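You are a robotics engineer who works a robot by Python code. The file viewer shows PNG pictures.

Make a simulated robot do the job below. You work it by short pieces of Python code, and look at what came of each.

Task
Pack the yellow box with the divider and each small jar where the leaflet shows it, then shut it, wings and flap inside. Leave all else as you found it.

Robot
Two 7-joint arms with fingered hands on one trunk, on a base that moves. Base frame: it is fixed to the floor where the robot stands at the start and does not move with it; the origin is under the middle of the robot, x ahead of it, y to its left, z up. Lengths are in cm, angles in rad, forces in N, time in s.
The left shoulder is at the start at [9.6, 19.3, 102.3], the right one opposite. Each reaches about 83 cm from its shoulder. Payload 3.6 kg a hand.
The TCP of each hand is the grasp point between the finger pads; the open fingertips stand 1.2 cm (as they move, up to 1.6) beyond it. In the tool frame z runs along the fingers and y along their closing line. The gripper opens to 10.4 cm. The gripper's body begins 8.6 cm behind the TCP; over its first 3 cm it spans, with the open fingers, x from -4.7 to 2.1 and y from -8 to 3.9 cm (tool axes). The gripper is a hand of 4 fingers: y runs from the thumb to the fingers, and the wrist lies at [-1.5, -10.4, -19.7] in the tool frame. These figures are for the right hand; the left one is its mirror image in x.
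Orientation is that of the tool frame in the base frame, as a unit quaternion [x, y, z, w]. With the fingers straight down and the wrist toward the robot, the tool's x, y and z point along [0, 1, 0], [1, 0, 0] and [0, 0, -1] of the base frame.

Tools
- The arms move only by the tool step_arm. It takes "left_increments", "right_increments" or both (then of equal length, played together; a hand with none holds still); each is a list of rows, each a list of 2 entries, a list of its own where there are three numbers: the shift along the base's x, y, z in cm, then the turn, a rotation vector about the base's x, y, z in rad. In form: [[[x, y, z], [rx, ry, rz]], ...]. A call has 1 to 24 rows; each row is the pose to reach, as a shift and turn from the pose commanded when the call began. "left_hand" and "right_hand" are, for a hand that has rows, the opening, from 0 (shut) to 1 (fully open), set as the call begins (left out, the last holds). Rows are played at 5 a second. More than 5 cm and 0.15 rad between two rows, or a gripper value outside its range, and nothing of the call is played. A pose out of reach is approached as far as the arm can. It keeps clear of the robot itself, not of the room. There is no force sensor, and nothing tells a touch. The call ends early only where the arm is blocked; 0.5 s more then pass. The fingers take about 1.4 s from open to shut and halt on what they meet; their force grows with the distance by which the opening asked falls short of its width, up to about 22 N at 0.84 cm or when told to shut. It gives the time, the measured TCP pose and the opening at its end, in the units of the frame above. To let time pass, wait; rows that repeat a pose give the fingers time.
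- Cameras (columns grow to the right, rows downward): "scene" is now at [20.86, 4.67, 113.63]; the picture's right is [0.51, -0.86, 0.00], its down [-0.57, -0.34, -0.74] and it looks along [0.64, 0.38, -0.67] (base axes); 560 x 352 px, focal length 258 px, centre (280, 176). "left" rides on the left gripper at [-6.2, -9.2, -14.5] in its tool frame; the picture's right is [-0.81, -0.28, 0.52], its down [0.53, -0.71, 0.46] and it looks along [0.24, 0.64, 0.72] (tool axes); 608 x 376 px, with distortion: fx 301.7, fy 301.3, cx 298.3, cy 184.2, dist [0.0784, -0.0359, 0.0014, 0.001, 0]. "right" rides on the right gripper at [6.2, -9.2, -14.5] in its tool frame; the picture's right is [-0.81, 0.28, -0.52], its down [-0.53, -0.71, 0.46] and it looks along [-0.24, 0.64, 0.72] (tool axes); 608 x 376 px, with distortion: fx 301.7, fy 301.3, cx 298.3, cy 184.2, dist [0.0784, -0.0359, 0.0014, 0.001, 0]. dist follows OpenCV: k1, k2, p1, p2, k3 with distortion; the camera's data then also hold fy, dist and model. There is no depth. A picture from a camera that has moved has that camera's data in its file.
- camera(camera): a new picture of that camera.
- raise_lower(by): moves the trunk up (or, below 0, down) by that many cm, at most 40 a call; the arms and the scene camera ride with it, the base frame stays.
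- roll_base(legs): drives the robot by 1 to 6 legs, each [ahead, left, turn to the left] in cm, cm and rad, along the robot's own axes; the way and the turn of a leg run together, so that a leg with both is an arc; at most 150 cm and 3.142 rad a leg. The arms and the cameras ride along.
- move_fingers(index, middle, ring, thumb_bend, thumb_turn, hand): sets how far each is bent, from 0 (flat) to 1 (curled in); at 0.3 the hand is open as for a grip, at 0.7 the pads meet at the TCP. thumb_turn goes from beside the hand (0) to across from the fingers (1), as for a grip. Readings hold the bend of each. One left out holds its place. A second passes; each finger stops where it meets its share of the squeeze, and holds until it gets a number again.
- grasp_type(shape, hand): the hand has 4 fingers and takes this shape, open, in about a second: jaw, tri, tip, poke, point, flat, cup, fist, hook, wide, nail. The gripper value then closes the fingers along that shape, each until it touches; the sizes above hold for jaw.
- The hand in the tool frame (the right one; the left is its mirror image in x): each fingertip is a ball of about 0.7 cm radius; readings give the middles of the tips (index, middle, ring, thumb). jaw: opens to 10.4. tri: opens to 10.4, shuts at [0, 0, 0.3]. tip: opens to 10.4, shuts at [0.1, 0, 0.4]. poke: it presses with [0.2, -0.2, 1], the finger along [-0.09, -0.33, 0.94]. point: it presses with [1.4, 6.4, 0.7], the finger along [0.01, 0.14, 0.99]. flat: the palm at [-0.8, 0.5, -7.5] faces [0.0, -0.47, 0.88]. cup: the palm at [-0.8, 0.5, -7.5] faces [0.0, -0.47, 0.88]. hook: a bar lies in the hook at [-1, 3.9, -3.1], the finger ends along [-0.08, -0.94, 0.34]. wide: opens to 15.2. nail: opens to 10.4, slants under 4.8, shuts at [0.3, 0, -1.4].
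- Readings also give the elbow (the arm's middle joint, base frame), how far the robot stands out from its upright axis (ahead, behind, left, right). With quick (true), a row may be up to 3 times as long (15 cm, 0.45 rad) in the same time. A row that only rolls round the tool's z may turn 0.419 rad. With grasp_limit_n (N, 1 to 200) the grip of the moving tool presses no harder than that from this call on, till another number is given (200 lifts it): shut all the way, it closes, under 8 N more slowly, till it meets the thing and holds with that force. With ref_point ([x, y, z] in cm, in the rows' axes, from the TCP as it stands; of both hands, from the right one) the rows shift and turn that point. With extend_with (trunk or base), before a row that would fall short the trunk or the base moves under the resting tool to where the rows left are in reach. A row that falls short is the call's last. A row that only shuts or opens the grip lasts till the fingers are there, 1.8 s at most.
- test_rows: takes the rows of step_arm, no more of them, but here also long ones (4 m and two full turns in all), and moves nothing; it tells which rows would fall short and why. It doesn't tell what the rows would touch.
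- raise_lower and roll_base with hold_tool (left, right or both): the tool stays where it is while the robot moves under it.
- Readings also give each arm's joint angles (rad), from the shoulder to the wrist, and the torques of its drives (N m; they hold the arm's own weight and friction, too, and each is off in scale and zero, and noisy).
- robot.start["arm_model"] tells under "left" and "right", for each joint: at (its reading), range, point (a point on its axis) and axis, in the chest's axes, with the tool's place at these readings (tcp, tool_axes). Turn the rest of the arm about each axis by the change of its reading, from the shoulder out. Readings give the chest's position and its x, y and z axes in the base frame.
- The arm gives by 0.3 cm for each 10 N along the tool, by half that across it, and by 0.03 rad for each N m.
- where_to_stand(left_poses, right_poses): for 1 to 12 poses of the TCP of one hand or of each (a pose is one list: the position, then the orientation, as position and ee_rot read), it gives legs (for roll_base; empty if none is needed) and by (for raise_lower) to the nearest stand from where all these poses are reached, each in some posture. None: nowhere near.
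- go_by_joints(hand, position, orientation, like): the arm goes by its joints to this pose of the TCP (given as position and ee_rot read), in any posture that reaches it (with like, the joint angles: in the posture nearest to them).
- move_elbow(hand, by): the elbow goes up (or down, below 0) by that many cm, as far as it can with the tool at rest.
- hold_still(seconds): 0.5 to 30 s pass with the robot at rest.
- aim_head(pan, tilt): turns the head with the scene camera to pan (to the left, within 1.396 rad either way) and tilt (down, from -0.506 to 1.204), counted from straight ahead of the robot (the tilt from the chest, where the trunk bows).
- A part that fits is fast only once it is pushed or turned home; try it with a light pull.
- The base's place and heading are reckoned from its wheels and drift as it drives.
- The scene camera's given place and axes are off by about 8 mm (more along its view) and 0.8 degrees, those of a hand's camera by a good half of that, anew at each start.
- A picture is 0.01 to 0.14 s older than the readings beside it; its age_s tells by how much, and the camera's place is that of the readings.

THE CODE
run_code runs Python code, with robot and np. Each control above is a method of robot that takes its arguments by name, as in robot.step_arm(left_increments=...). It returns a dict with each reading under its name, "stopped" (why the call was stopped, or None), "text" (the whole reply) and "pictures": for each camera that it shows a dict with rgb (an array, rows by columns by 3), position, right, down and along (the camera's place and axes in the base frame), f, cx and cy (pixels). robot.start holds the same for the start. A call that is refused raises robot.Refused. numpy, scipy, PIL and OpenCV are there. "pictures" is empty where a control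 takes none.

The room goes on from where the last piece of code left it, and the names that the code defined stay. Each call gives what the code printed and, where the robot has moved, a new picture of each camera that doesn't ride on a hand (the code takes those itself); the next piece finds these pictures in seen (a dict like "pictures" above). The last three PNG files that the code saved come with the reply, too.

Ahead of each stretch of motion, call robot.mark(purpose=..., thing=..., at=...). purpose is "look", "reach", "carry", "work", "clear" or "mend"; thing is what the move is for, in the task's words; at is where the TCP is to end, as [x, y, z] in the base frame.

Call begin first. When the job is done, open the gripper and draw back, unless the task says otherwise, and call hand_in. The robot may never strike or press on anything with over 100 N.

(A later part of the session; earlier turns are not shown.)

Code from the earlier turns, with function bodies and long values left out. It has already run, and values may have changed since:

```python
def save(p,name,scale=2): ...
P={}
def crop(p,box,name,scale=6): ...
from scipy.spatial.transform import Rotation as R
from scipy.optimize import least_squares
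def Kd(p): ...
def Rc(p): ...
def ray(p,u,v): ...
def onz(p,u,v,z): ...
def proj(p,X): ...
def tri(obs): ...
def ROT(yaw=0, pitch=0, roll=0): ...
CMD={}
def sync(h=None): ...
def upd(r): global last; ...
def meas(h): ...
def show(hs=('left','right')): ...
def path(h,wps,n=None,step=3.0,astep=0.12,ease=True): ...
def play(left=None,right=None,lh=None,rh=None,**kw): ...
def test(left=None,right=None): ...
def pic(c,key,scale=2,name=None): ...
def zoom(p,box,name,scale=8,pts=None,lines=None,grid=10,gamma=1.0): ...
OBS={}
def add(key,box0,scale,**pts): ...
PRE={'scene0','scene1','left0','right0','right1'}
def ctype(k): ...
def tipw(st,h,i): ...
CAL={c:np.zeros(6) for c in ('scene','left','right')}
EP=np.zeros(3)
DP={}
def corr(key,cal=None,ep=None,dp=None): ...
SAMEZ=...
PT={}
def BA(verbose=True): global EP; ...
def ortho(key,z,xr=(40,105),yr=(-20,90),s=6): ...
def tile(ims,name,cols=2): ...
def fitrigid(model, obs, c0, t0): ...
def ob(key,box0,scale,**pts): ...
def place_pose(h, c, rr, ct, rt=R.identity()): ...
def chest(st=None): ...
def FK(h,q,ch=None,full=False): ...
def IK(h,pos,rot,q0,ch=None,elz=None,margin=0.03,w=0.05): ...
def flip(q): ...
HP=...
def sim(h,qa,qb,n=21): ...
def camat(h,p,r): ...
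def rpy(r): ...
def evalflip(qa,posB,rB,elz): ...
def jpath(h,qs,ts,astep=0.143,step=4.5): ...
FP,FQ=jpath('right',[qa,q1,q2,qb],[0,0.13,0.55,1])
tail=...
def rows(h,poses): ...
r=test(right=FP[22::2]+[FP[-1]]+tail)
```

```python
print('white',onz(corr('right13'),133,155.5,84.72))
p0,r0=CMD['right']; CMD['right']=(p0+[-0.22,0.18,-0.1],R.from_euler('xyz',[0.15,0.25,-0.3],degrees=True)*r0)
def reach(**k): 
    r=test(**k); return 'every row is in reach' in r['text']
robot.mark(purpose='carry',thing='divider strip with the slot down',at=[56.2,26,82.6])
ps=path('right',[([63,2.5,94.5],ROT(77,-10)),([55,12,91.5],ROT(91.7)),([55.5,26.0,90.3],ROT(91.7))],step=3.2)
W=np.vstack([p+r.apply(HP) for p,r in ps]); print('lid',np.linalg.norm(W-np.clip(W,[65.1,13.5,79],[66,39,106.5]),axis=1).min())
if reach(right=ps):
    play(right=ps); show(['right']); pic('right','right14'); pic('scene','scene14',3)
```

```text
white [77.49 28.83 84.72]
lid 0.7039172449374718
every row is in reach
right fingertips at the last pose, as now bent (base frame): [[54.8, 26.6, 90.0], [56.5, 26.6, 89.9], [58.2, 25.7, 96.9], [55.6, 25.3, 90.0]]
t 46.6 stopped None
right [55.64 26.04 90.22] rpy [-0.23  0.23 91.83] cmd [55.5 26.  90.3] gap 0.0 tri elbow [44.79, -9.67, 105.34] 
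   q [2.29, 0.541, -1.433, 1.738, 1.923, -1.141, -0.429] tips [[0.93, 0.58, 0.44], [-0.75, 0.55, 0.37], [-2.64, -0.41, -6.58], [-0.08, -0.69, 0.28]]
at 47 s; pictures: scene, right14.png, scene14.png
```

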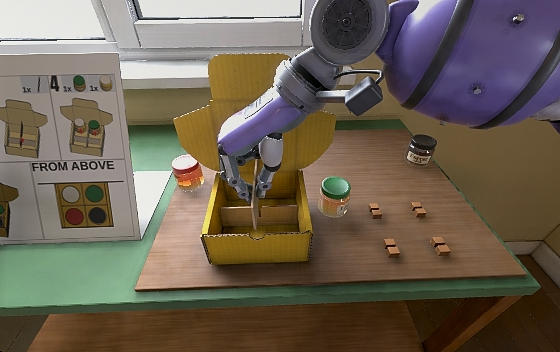

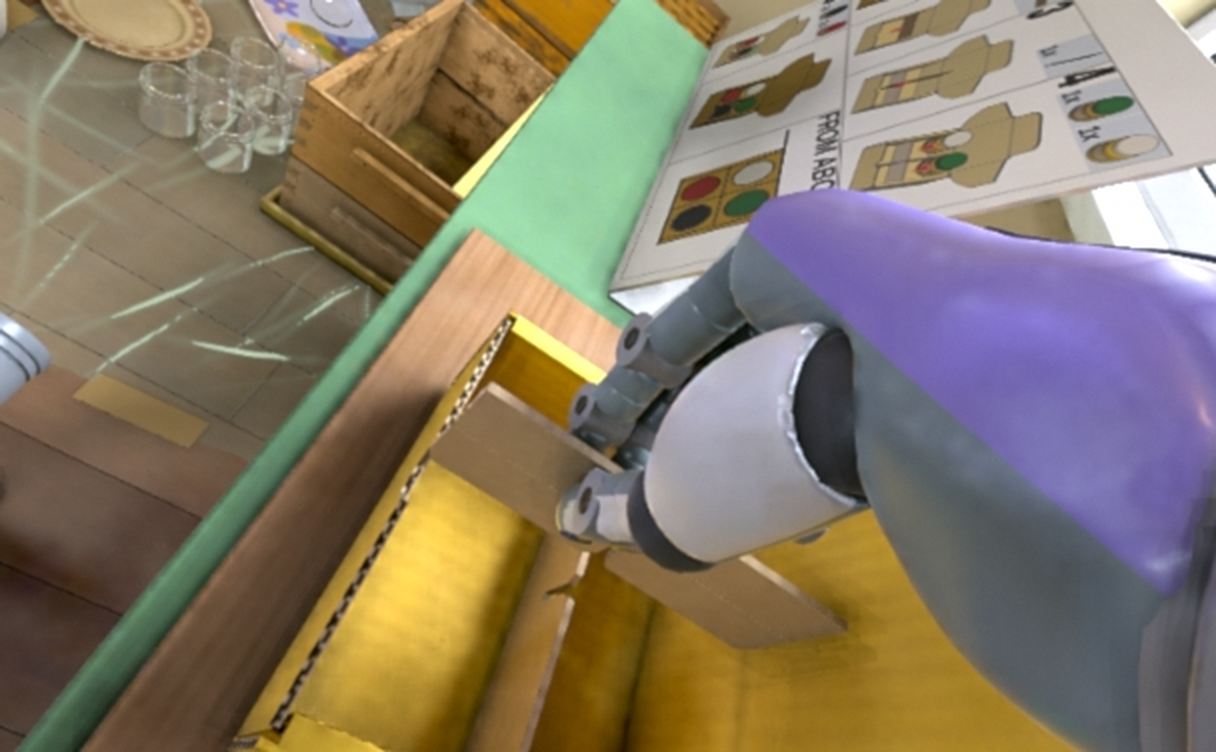

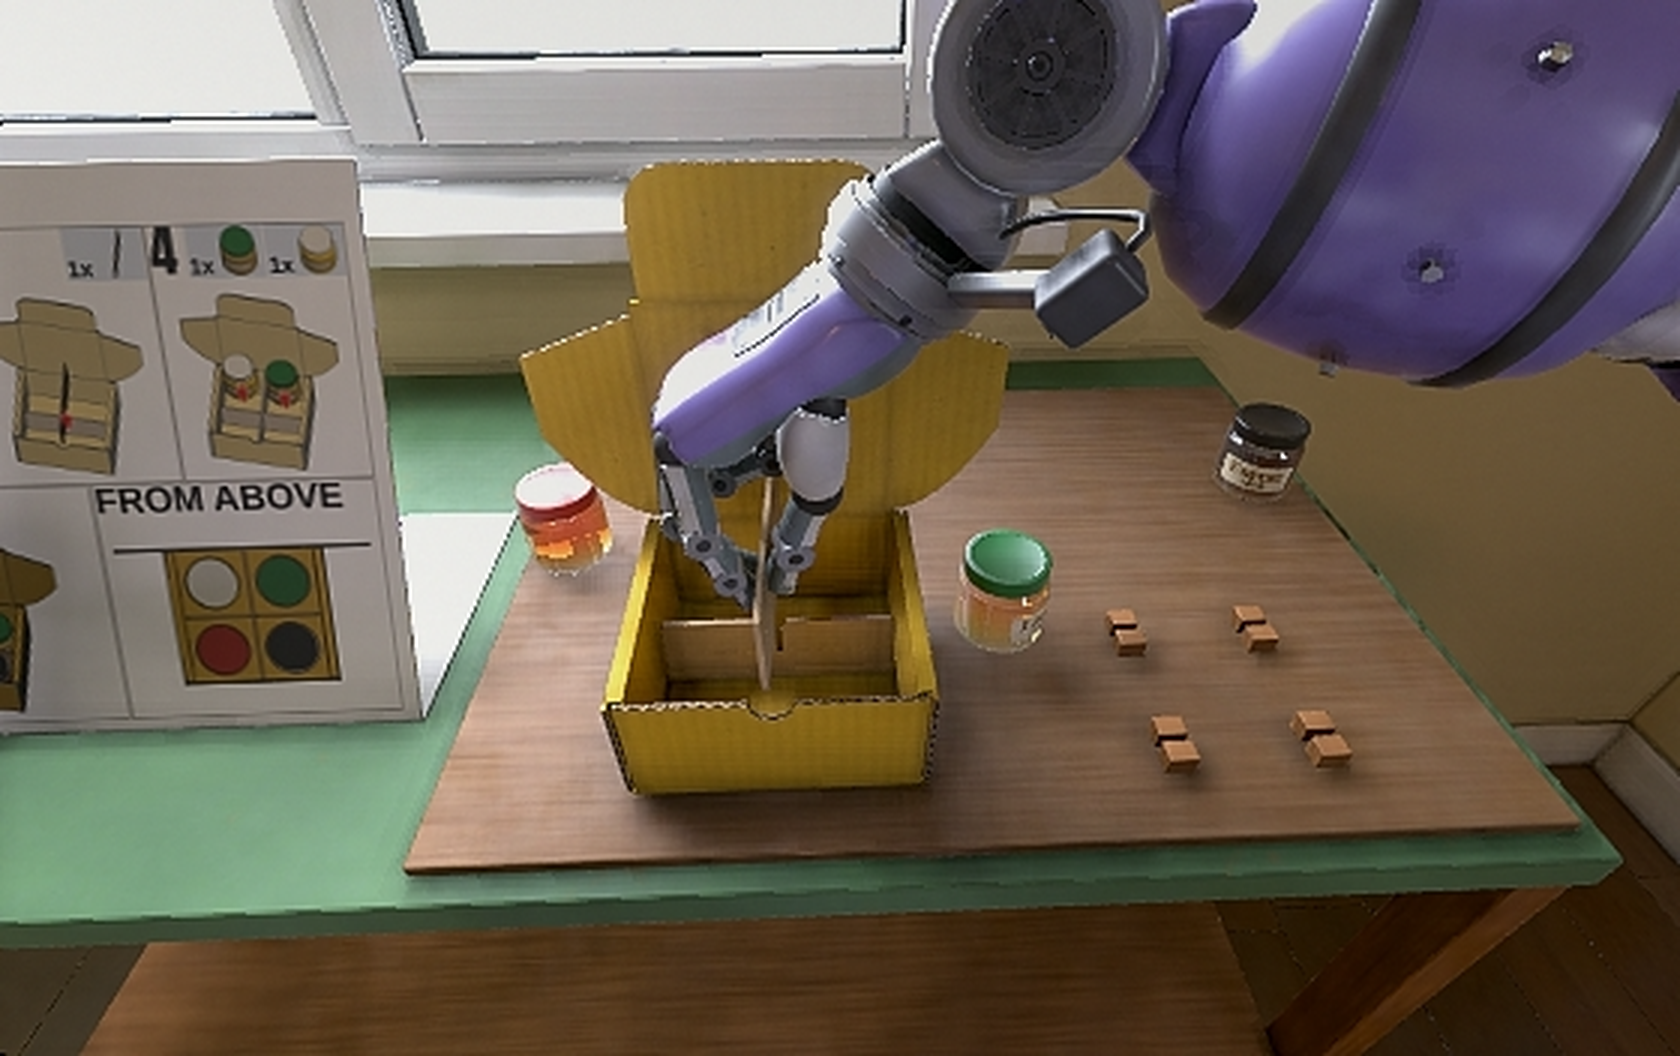

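```python
zoom(P['right14'],(110,100,440,376),'a.png',4,gamma=0.8)
zoom(P['scene14'],(195,150,320,270),'b.png',10,gamma=0.7)
zoom(P['right14'],(205,180,435,335),'c.png',6,gamma=0.7)
```

```text
at 47 s; pictures: a.png, b.png, c.png
```

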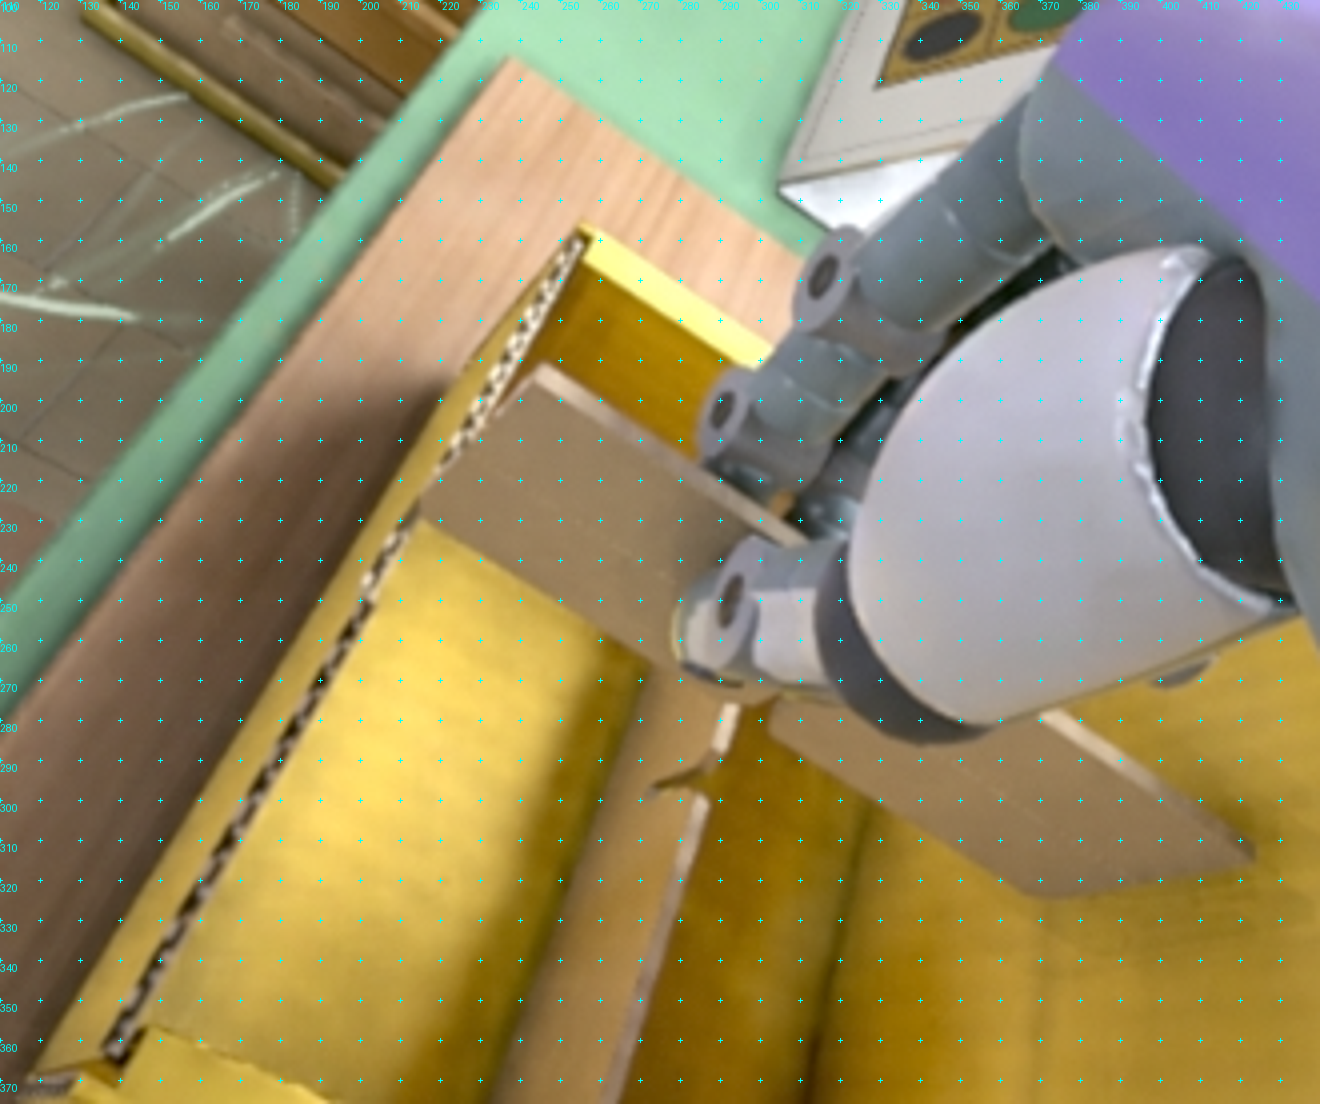

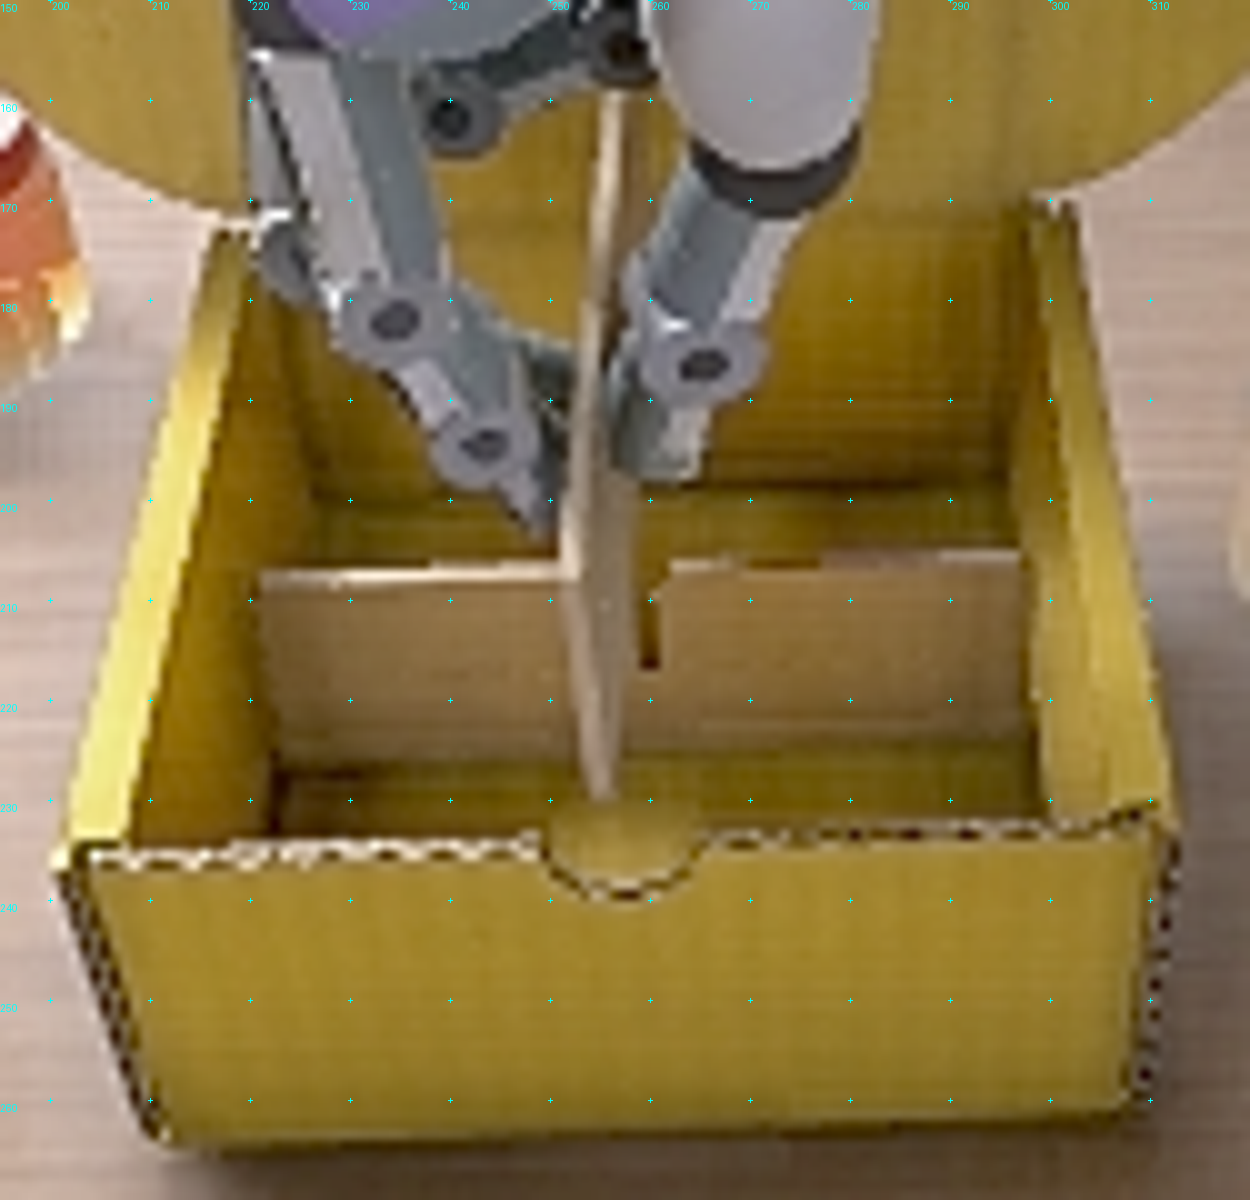

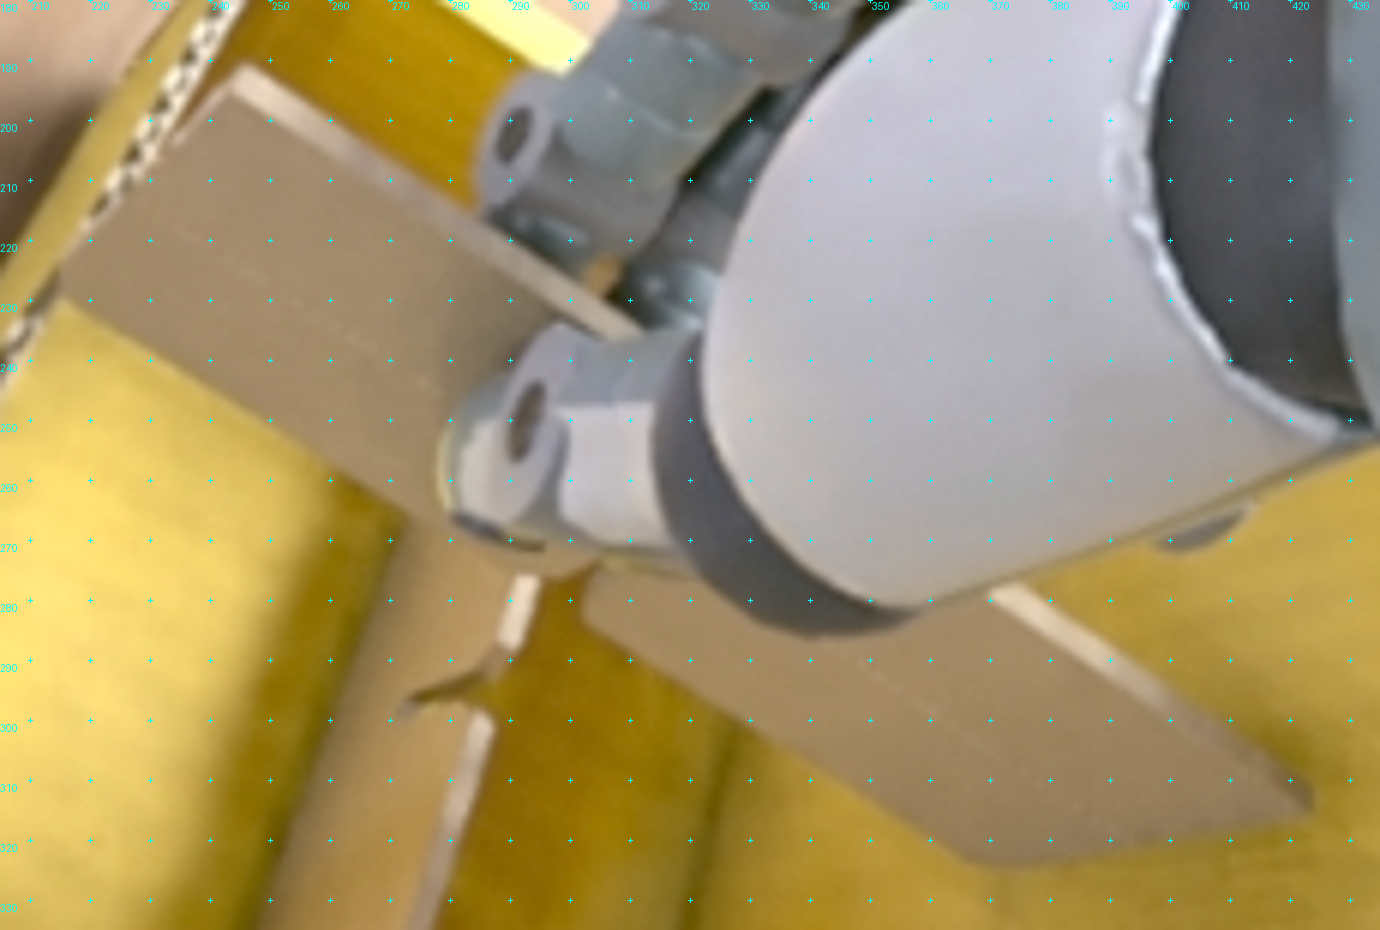

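```python
import inspect
add('right14',(110,100),4,boardFL=(511,56),wLfo=(584,221),wLfi=(594,246),wRfi=(148,1027),leafBR=(777,189))
add('right14',(205,180),6,d1slot=(410,706),d1ml=(510,645),d1mr=(484,727))
add('scene14',(195,150),10,d1slot=(650,665),d1mr=(672,568),wLfi=(122,840),wLfo=(60,845),wRfo=(1176,830),fbl=(162,1146),fbr=(1125,1108),notchL=(543,843),notchR=(700,835),wLbo=(213,228),wRbo=(1076,203))
add('scene10',(190,160),10,d1slot=(699,565),d1ml=(659,468),d1mr=(722,466),wLfi=(172,745),wLfo=(112,750),wRfo=(1228,735),wRfi=(1166,712),fbl=(212,1048),fbr=(1174,1018),notchL=(592,747),notchR=(750,740),hingeL=(328,127),hingeR=(1062,106),wLbo=(263,130),wRbo=(1126,108),floorBL=(372,412),floorBR=(1058,382))
add('right12',(0,0),2,d1ml=(155,70),d1mr=(164,88),d1slot=(155,120),wRbo=(408,184),hingeR=(394,164),wingRk=(517,176),wingR=(583,64),green=(393,320),black=(862,654))
SAMEZ.append(['d1ml','d1mr'])
def setdp(s):
    global DPS; DPS=np.array(s)
DPS=np.array([.08,.08,.08,.11,.11,.11])
def BA(verbose=True,names_=None):
    global EP
    keys=sorted({k for k,n in OBS}); names=sorted({n for k,n in OBS if 'tip' not in n and sum(1 for k2,n2 in OBS if n2==n)>1})
    x0=[CAL[c] for c in ('scene','left','right')]+[EP]+[DP.get(k,np.zeros(6)) for k in keys]
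    for n in names: x0.append(PT[n] if n in PT else tri([(corr(k),*OBS[k,n2]) for k,n2 in OBS if n2==n])[0])
    x0=np.concatenate(x0); byk={k:[n for k2,n in OBS if k2==k and (n in names or 'tip' in n)] for k in keys}
    def un(x):
        cal=dict(zip(('scene','left','right'),x[:18].reshape(3,6))); ep=x[18:21]; dp=dict(zip(keys,x[21:21+6*len(keys)].reshape(-1,6))); pt=dict(zip(names,x[21+6*len(keys):].reshape(-1,3))); return cal,ep,dp,pt
    cache={}
    def res(x,det=False):
        cal,ep,dp,pt=un(x); o=[];D={}
        for k in keys:
            if not byk[k]: o.append(dp[k]/DPS); continue
            X=np.array([tipw(P[k]['state'],'right' if n[0]=='R' else 'left',int(n[-1])) if 'tip' in n else pt[n] for n in byk[k]])
            ck=(k,X.tobytes(),cal[ctype(k)].tobytes(),ep.tobytes() if k in PRE else 0,dp[k].tobytes())
            if ck not in cache: cache[ck]=proj(corr(k,cal[ctype(k)],ep,dp[k]),X)-np.array([OBS[k,n] for n in byk[k]])
            e=cache[ck]; w=np.array([1.6 if 'tip' in n else 0.6 for n in byk[k]])[:,None]
            o.append((e/w).ravel()); o.append(dp[k]/DPS)
            if det:
                for n,ee in zip(byk[k],e): D[k,n]=ee
        o+=[cal['scene']/[.5,.5,.9,.55,.55,.55],cal['left']/[.3,.3,.45,.33,.33,.33],cal['right']/[.3,.3,.45,.33,.33,.33],ep/[.4,.4,.3]]
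        for g in SAMEZ:
            z=np.array([pt[n][2] for n in g if n in pt])
            if len(z): o.append((z-z.mean())/0.06)
        return D if det else np.concatenate(o)
    s=least_squares(res,x0,loss='soft_l1',f_scale=1.5,x_scale='jac',max_nfev=12); cal,ep,dp,pt=un(s.x); CAL.update(cal); EP=ep; DP.update(dp); PT.update(pt)
    sd=np.sqrt(np.diag(np.linalg.inv(s.jac.T@s.jac))); c2,e2,d2,p2=un(sd); D=res(s.x,True)
    print('rms',round(np.sqrt(np.mean([e@e for e in D.values()])),2),{c:CAL[c].round(2).tolist() for c in CAL})
    print('big',{k:e.round(1).tolist() for k,e in D.items() if np.linalg.norm(e)>1.5})
    for n in (names if verbose else names_ or []): print(n,PT[n],p2[n])
BA(False,['d1slot','d1ml','d1mr','wLfi','wRfi','notchL','notchR','hingeL','hingeR','floorBL','floorBR','wLfo','wRfo','wLbo','wRbo','green','black','red'])
H=4.5;Ls=6.55
M2={'TF':np.array([-Ls,0,H/2]),'TB':np.array([Ls,0,H/2]),'BF':np.array([-Ls+.35,-.15,-H/2]),'BB':np.array([Ls-.35,-.15,-H/2]),'BB2':np.array([Ls,-.15,-H/2+.35]),'BFc':np.array([-Ls+.25,0,-H/2+.05])}
o=ob('right14',(205,180),6,TF=(239,73),TB=(1312,802),BF=(62,298),BB=(965,860),BB2=(1010,868))+ob('scene14',(195,150),10,TF=(568,572),BFc=(600,800))
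c,rr=fitrigid(M2,o,np.zeros(3),[58,26,89])
for n in M2: print(n,rr.apply(M2[n])+c)
print(proj(corr('scene14'),[rr.apply([t,0,H/2])+c for t in (0,3,6.55)]), 195+61.3)
```

```text
rms 0.54 {'scene': [0.22, -0.43, -0.56, 0.66, 0.43, 0.55], 'left': [0.09, 0.1, -0.38, 0.25, -0.21, 0.6], 'right': [-0.03, 0.06, 0.56, -0.08, 0.27, -0.22]}
big {('right0', 's1slot'): [-1.7, -0.1], ('right14', 'wLfi'): [-3.0, 1.5], ('right2', 'Rtip1'): [1.4, 0.8]}
d1slot [58.81 26.09 81.52] [0.1  0.09 0.18]
d1ml [58.94 26.56 83.73] [0.1  0.09 0.17]
d1mr [58.94 25.52 83.76] [0.1  0.08 0.16]
wLfi [51.62 32.73 86.12] [0.08 0.07 0.14]
wRfi [52.01 18.99 86.11] [0.07 0.06 0.14]
notchL [51.5  26.94 85.99] [0.1  0.07 0.15]
notchR [51.55 24.74 86.04] [0.09 0.07 0.15]
hingeL [65.19 32.75 86.1 ] [0.13 0.08 0.15]
hingeR [65.48 19.59 86.12] [0.11 0.08 0.15]
floorBL [64.73 32.77 79.39] [0.26 0.13 0.26]
floorBR [65.34 19.48 79.39] [0.25 0.1  0.26]
wLfo [51.42 33.48 86.13] [0.09 0.08 0.14]
wRfo [51.62 18.16 86.09] [0.09 0.07 0.14]
wLbo [65.26 33.93 86.06] [0.13 0.08 0.14]
wRbo [65.59 18.45 86.1 ] [0.1  0.07 0.14]
green [62.81 12.84 84.71] [0.1  0.07 0.15]
black [77.15 -9.24 84.71] [0.24 0.15 0.17]
red [70.2  41.23 84.73] [0.19 0.12 0.17]
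centre [57.85 26.09 89.07] rot deg [-1.96  1.58  0.4 ] sd [0.02 0.02 0.04] [0.37 0.2  0.16] res [-0.3 -0.2 -0.2 -0.2  0.9 -0.2  0.  -0.1 -0.2  0.3  0.4  0.3  0.8 -0.3]
TF [51.37 26.12 91.5 ]
TB [64.46 26.21 91.13]
BF [51.59 25.82 87.  ]
BB [63.99 25.9  86.65]
BB2 [64.35 25.91 86.99]
BFc [51.49 25.97 87.04]
[[255.23 175.14]
 [256.33 163.14]
 [257.48 150.67]] 256.3
at 47 s; pictures: none, as the robot has not moved
```

```python
Z17=R.from_euler('z',1.6,degrees=True)
pa,ra=place_pose('right',c,rr,[58.5,26.05,88.9],Z17); pb,rb=place_pose('right',c,rr,[58.66,26.05,86.4],Z17)
print(pa,pb,rpy(ra))
ps=path('right',[(pa,ra),(pb,rb)],step=0.7,astep=0.03)
if reach(right=ps):
    play(right=ps); show(['right']); pic('right','right15'); pic('scene','scene15',3)
    zoom(P['right15'],(110,60,440,376),'a.png',4,gamma=0.8)
    zoom(P['scene15'],(195,150,320,270),'b.png',10,gamma=0.7)
    zoom(P['right15'],(205,180,435,335),'c.png',6,gamma=0.7)
```

```text
[56.12 25.87 90.06] [56.28 25.87 87.56] [-1.64 -1.92 92.92]
every row is in reach
right fingertips at the last pose, as now bent (base frame): [[55.4, 26.4, 87.2], [57.1, 26.5, 87.2], [58.8, 25.4, 94.2], [56.4, 25.1, 87.3]]
t 48.4 stopped None
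right [56.34 25.96 87.74] rpy [-1.99 -1.55 93.01] cmd [56.28 25.87 87.56] gap 0.0 tri elbow [44.62, -10.38, 102.77] 
   q [2.22, 0.564, -1.435, 1.752, 1.876, -1.087, -0.494] tips [[0.77, 0.57, 0.46], [-1.0, 0.62, 0.39], [-2.64, -0.41, -6.58], [-0.08, -0.69, 0.28]]
at 48 s; pictures: scene, a.png, b.png, c.png
```

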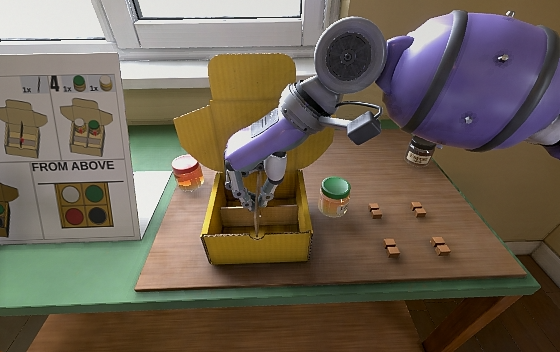

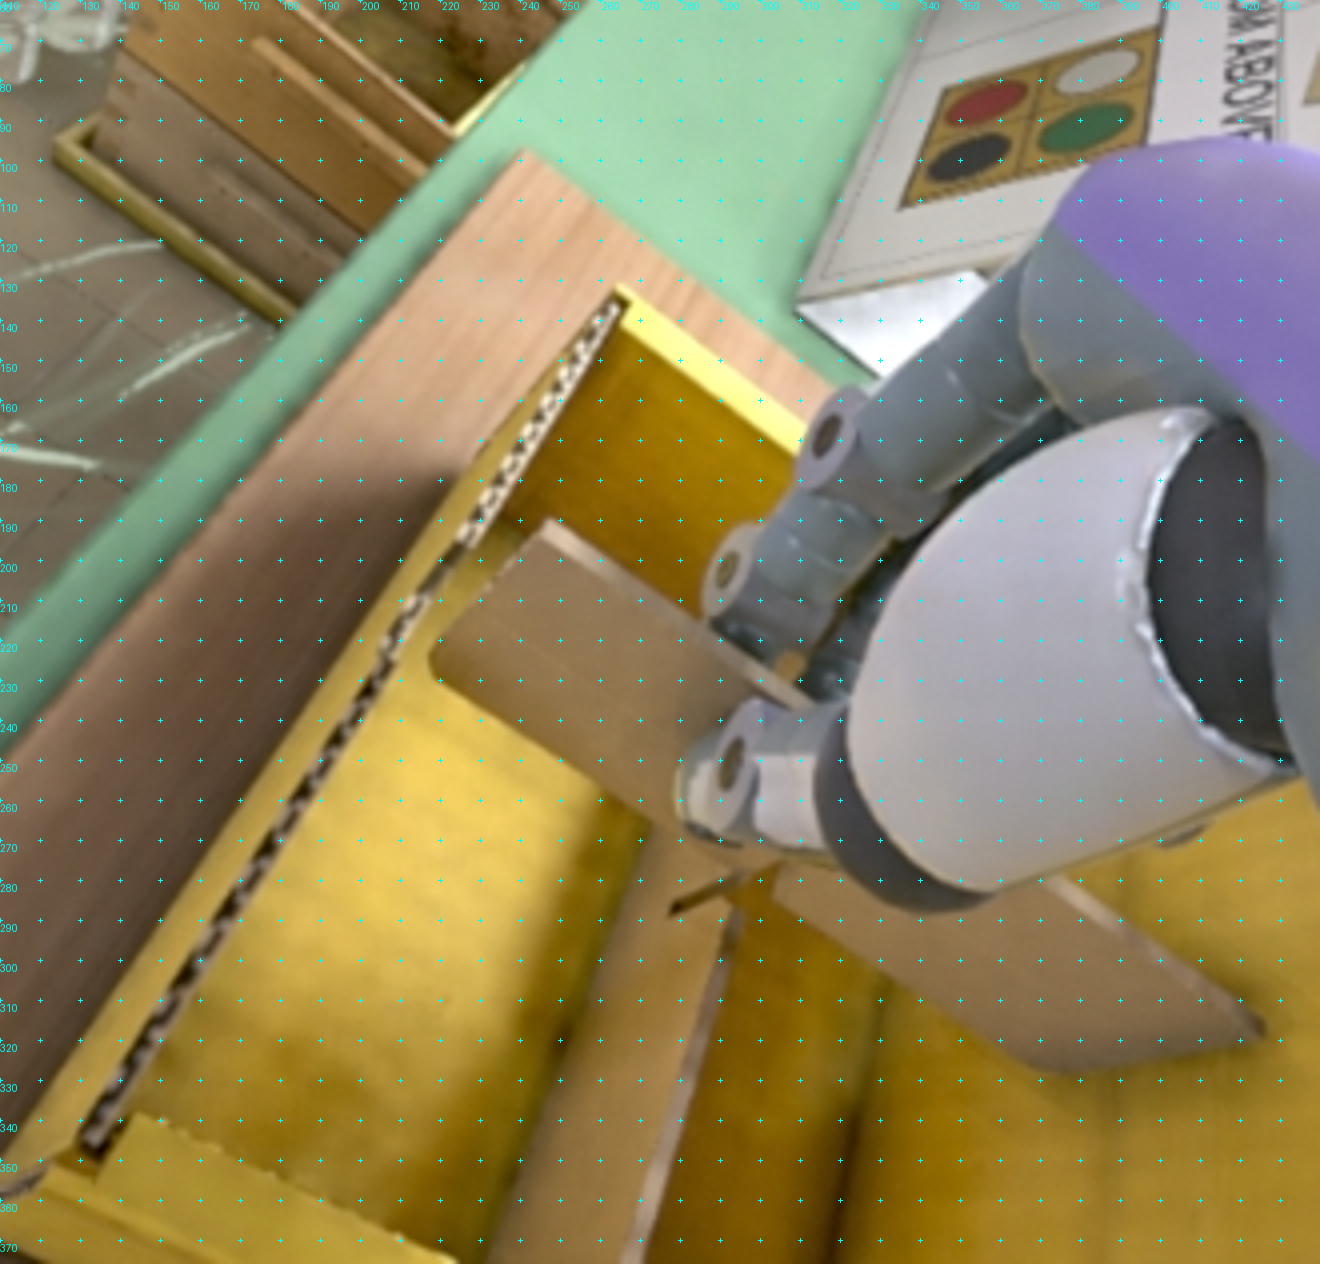

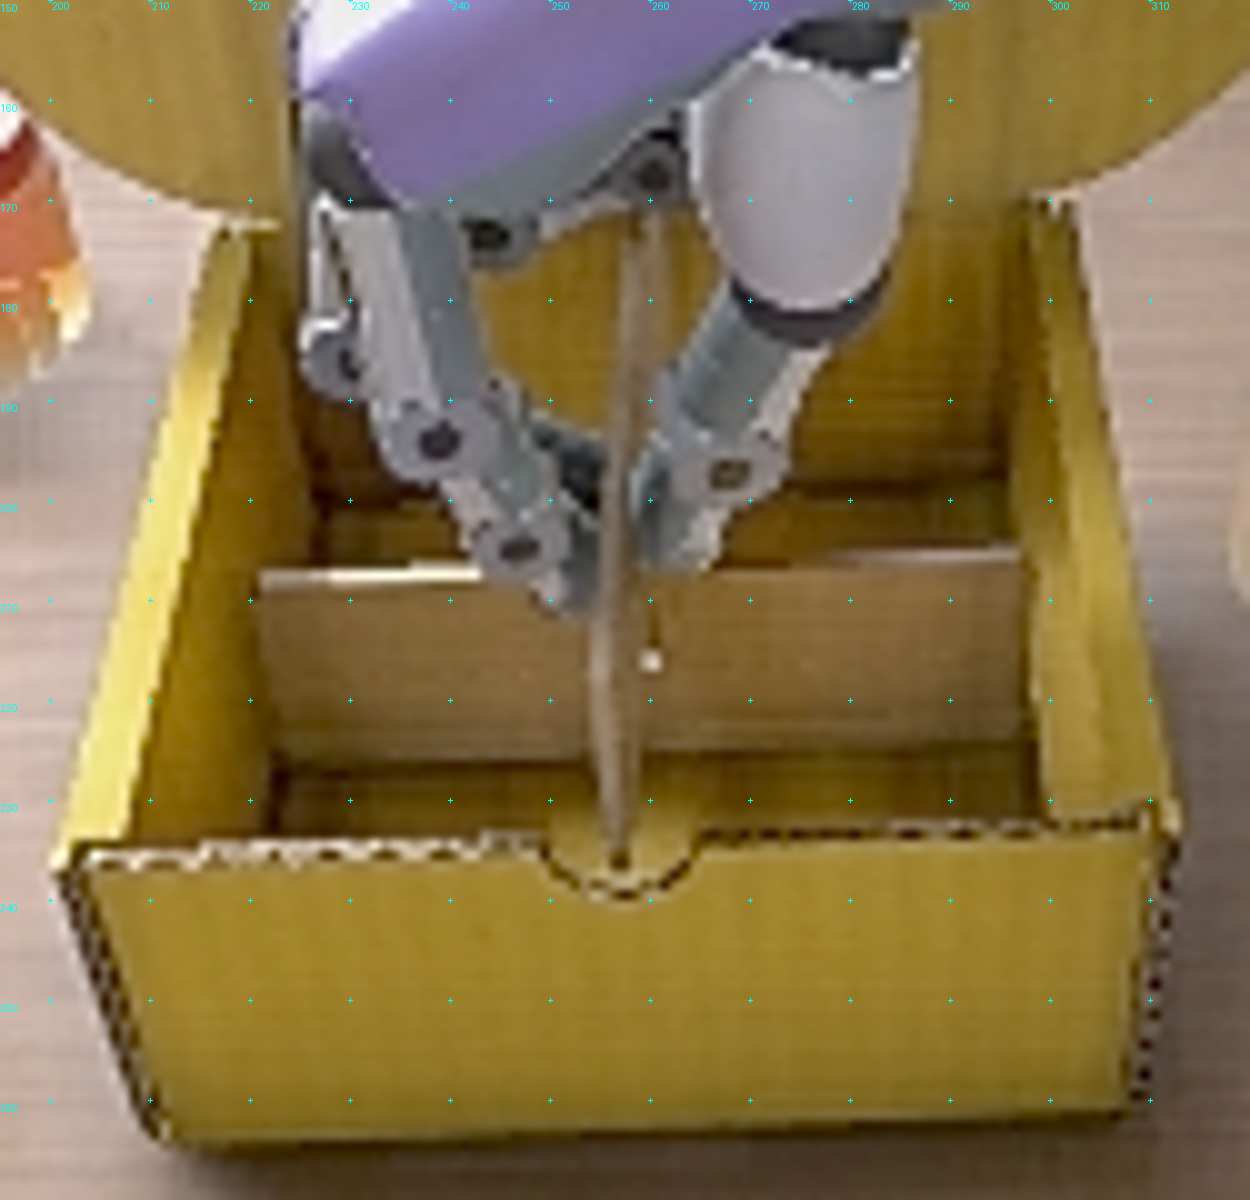

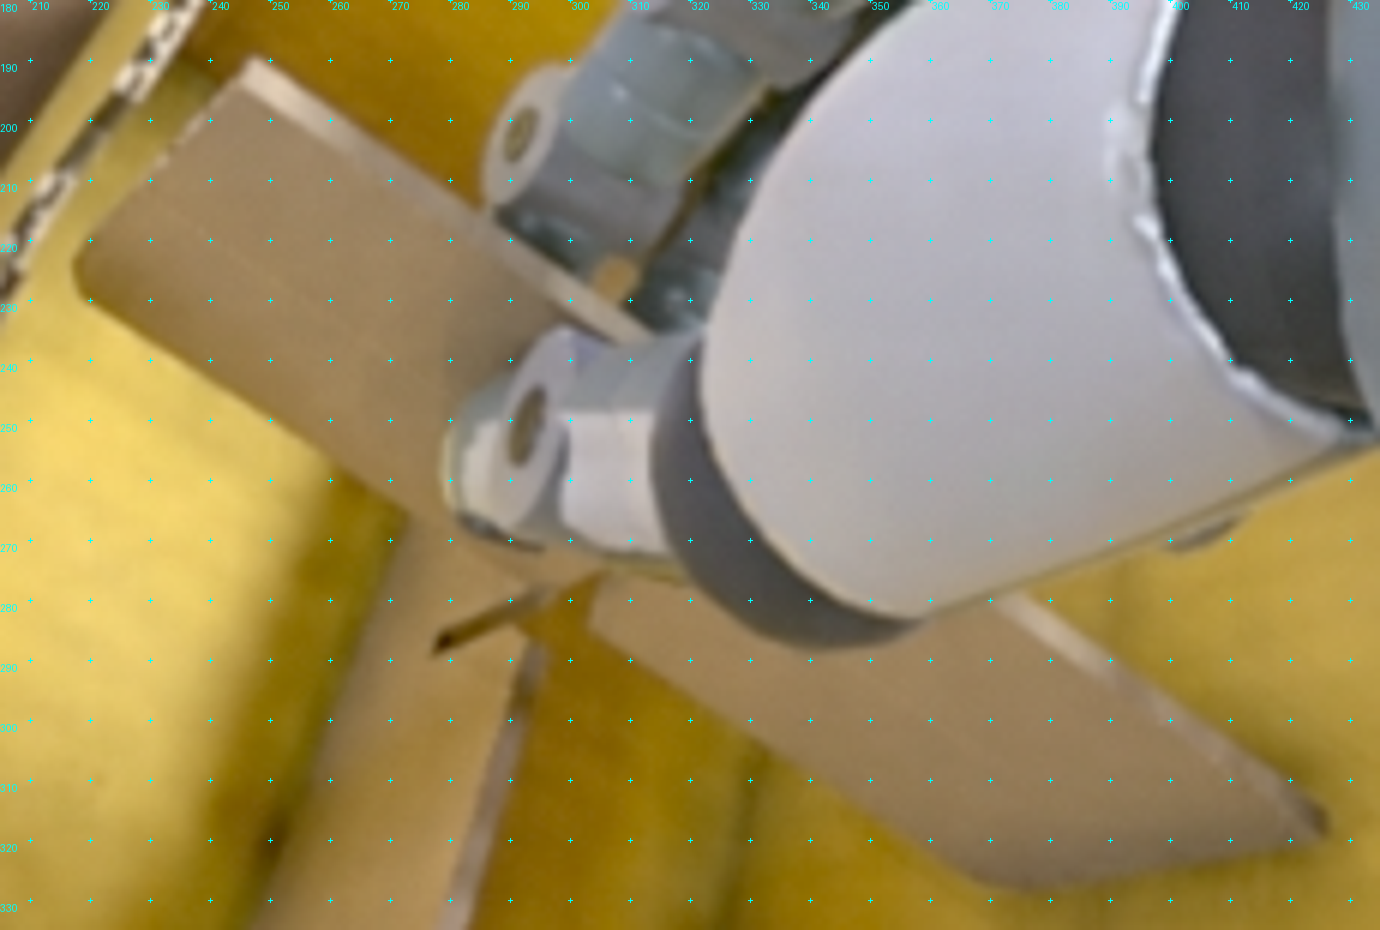

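```python
del OBS['right14','wLfi']
add('right15',(110,60),4,boardFL=(523,148),wLfo=(620,282),wRfi=(136,1112),leafBR=(793,305))
add('right15',(205,180),6,d1slot=(438,648),d1mr=(531,664))
add('scene15',(195,150),10,d1slot=(651,662),wLfi=(122,840),wLfo=(60,845),wRfo=(1176,830),fbl=(162,1146),fbr=(1125,1108),notchL=(543,843),notchR=(700,835),wLbo=(213,228),wRbo=(1076,203))
BA(False,['d1slot','d1ml','d1mr'])
o=ob('right15',(205,180),6,TF=(248,66),TB=(1328,826),BF=(81,295),BB=(975,878),BB2=(1020,888))+ob('scene15',(195,150),10,TF=(600,670),BFc=(619,868))
c,rr=fitrigid(M2,o,np.zeros(3),[58,26,87])
for n in M2: print(n,rr.apply(M2[n])+c)
print('slot mouth centre',rr.apply([0,0,-H/2])+c, 'back mouth corner', onz(corr('right15'),205+591/6,180+629/6,(rr.apply([0,0,-H/2])+c)[2]))
```

```text
rms 0.5 {'scene': [0.24, -0.45, -0.49, 0.63, 0.43, 0.55], 'left': [0.11, 0.07, -0.31, 0.24, -0.19, 0.61], 'right': [-0.01, 0.02, 0.62, -0.19, 0.25, -0.21]}
big {('right0', 's1slot'): [-1.7, -0.2], ('right2', 'Rtip1'): [1.3, 1.0]}
d1slot [58.9  26.06 81.43] [0.09 0.08 0.16]
d1ml [59.05 26.58 83.62] [0.09 0.08 0.16]
d1mr [59.04 25.49 83.65] [0.08 0.07 0.16]
centre [58.72 25.96 86.62] rot deg [ 0.12 -0.73  0.09] sd [0.02 0.02 0.04] [0.37 0.21 0.16] res [ 0.1  0.2 -0.4 -0.2  0.  -0.5  0.2  0.1  0.1  0.3  0.2  0.4  0.3 -0.4]
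TF [52.14 25.94 88.78]
TB [65.24 25.97 88.95]
BF [52.55 25.8  84.29]
BB [64.95 25.82 84.45]
BB2 [65.29 25.82 84.8 ]
BFc [52.45 25.95 84.34]
slot mouth centre [58.75 25.96 84.37] back mouth corner [59.24 25.76 84.37]
at 48 s; pictures: none, as the robot has not moved
```

```python
robot.mark(purpose='work',thing='divider: slot the second strip onto the first',at=[56.3,25.9,82.5])
Zt=R.from_euler('z',1.3,degrees=True)
pa,ra=place_pose('right',c,rr,[58.72,26.04,86.2],Zt); pb=pa+[0,0,-1.9]
ps=path('right',[(pa,ra),(pb,ra)],n=7,ease=False)
play(right=ps); show(['right']); pic('right','right16'); pic('scene','scene16',3)
zoom(P['right16'],(110,60,440,376),'a.png',4,gamma=0.8)
zoom(P['scene16'],(195,150,320,270),'b.png',10,gamma=0.7)
```

```text
t 50.3 stopped None
right [56.36 25.84 85.37] rpy [-1.44 -1.66 94.49] cmd [56.29 25.91 85.28] gap 0.0 tri elbow [44.28, -10.31, 101.89] 
   q [2.183, 0.564, -1.463, 1.742, 1.874, -1.063, -0.55] tips [[0.77, 0.57, 0.46], [-1.0, 0.62, 0.39], [-2.64, -0.41, -6.58], [-0.08, -0.69, 0.28]]
at 50 s; pictures: scene, scene16.png, a.png, b.png
```

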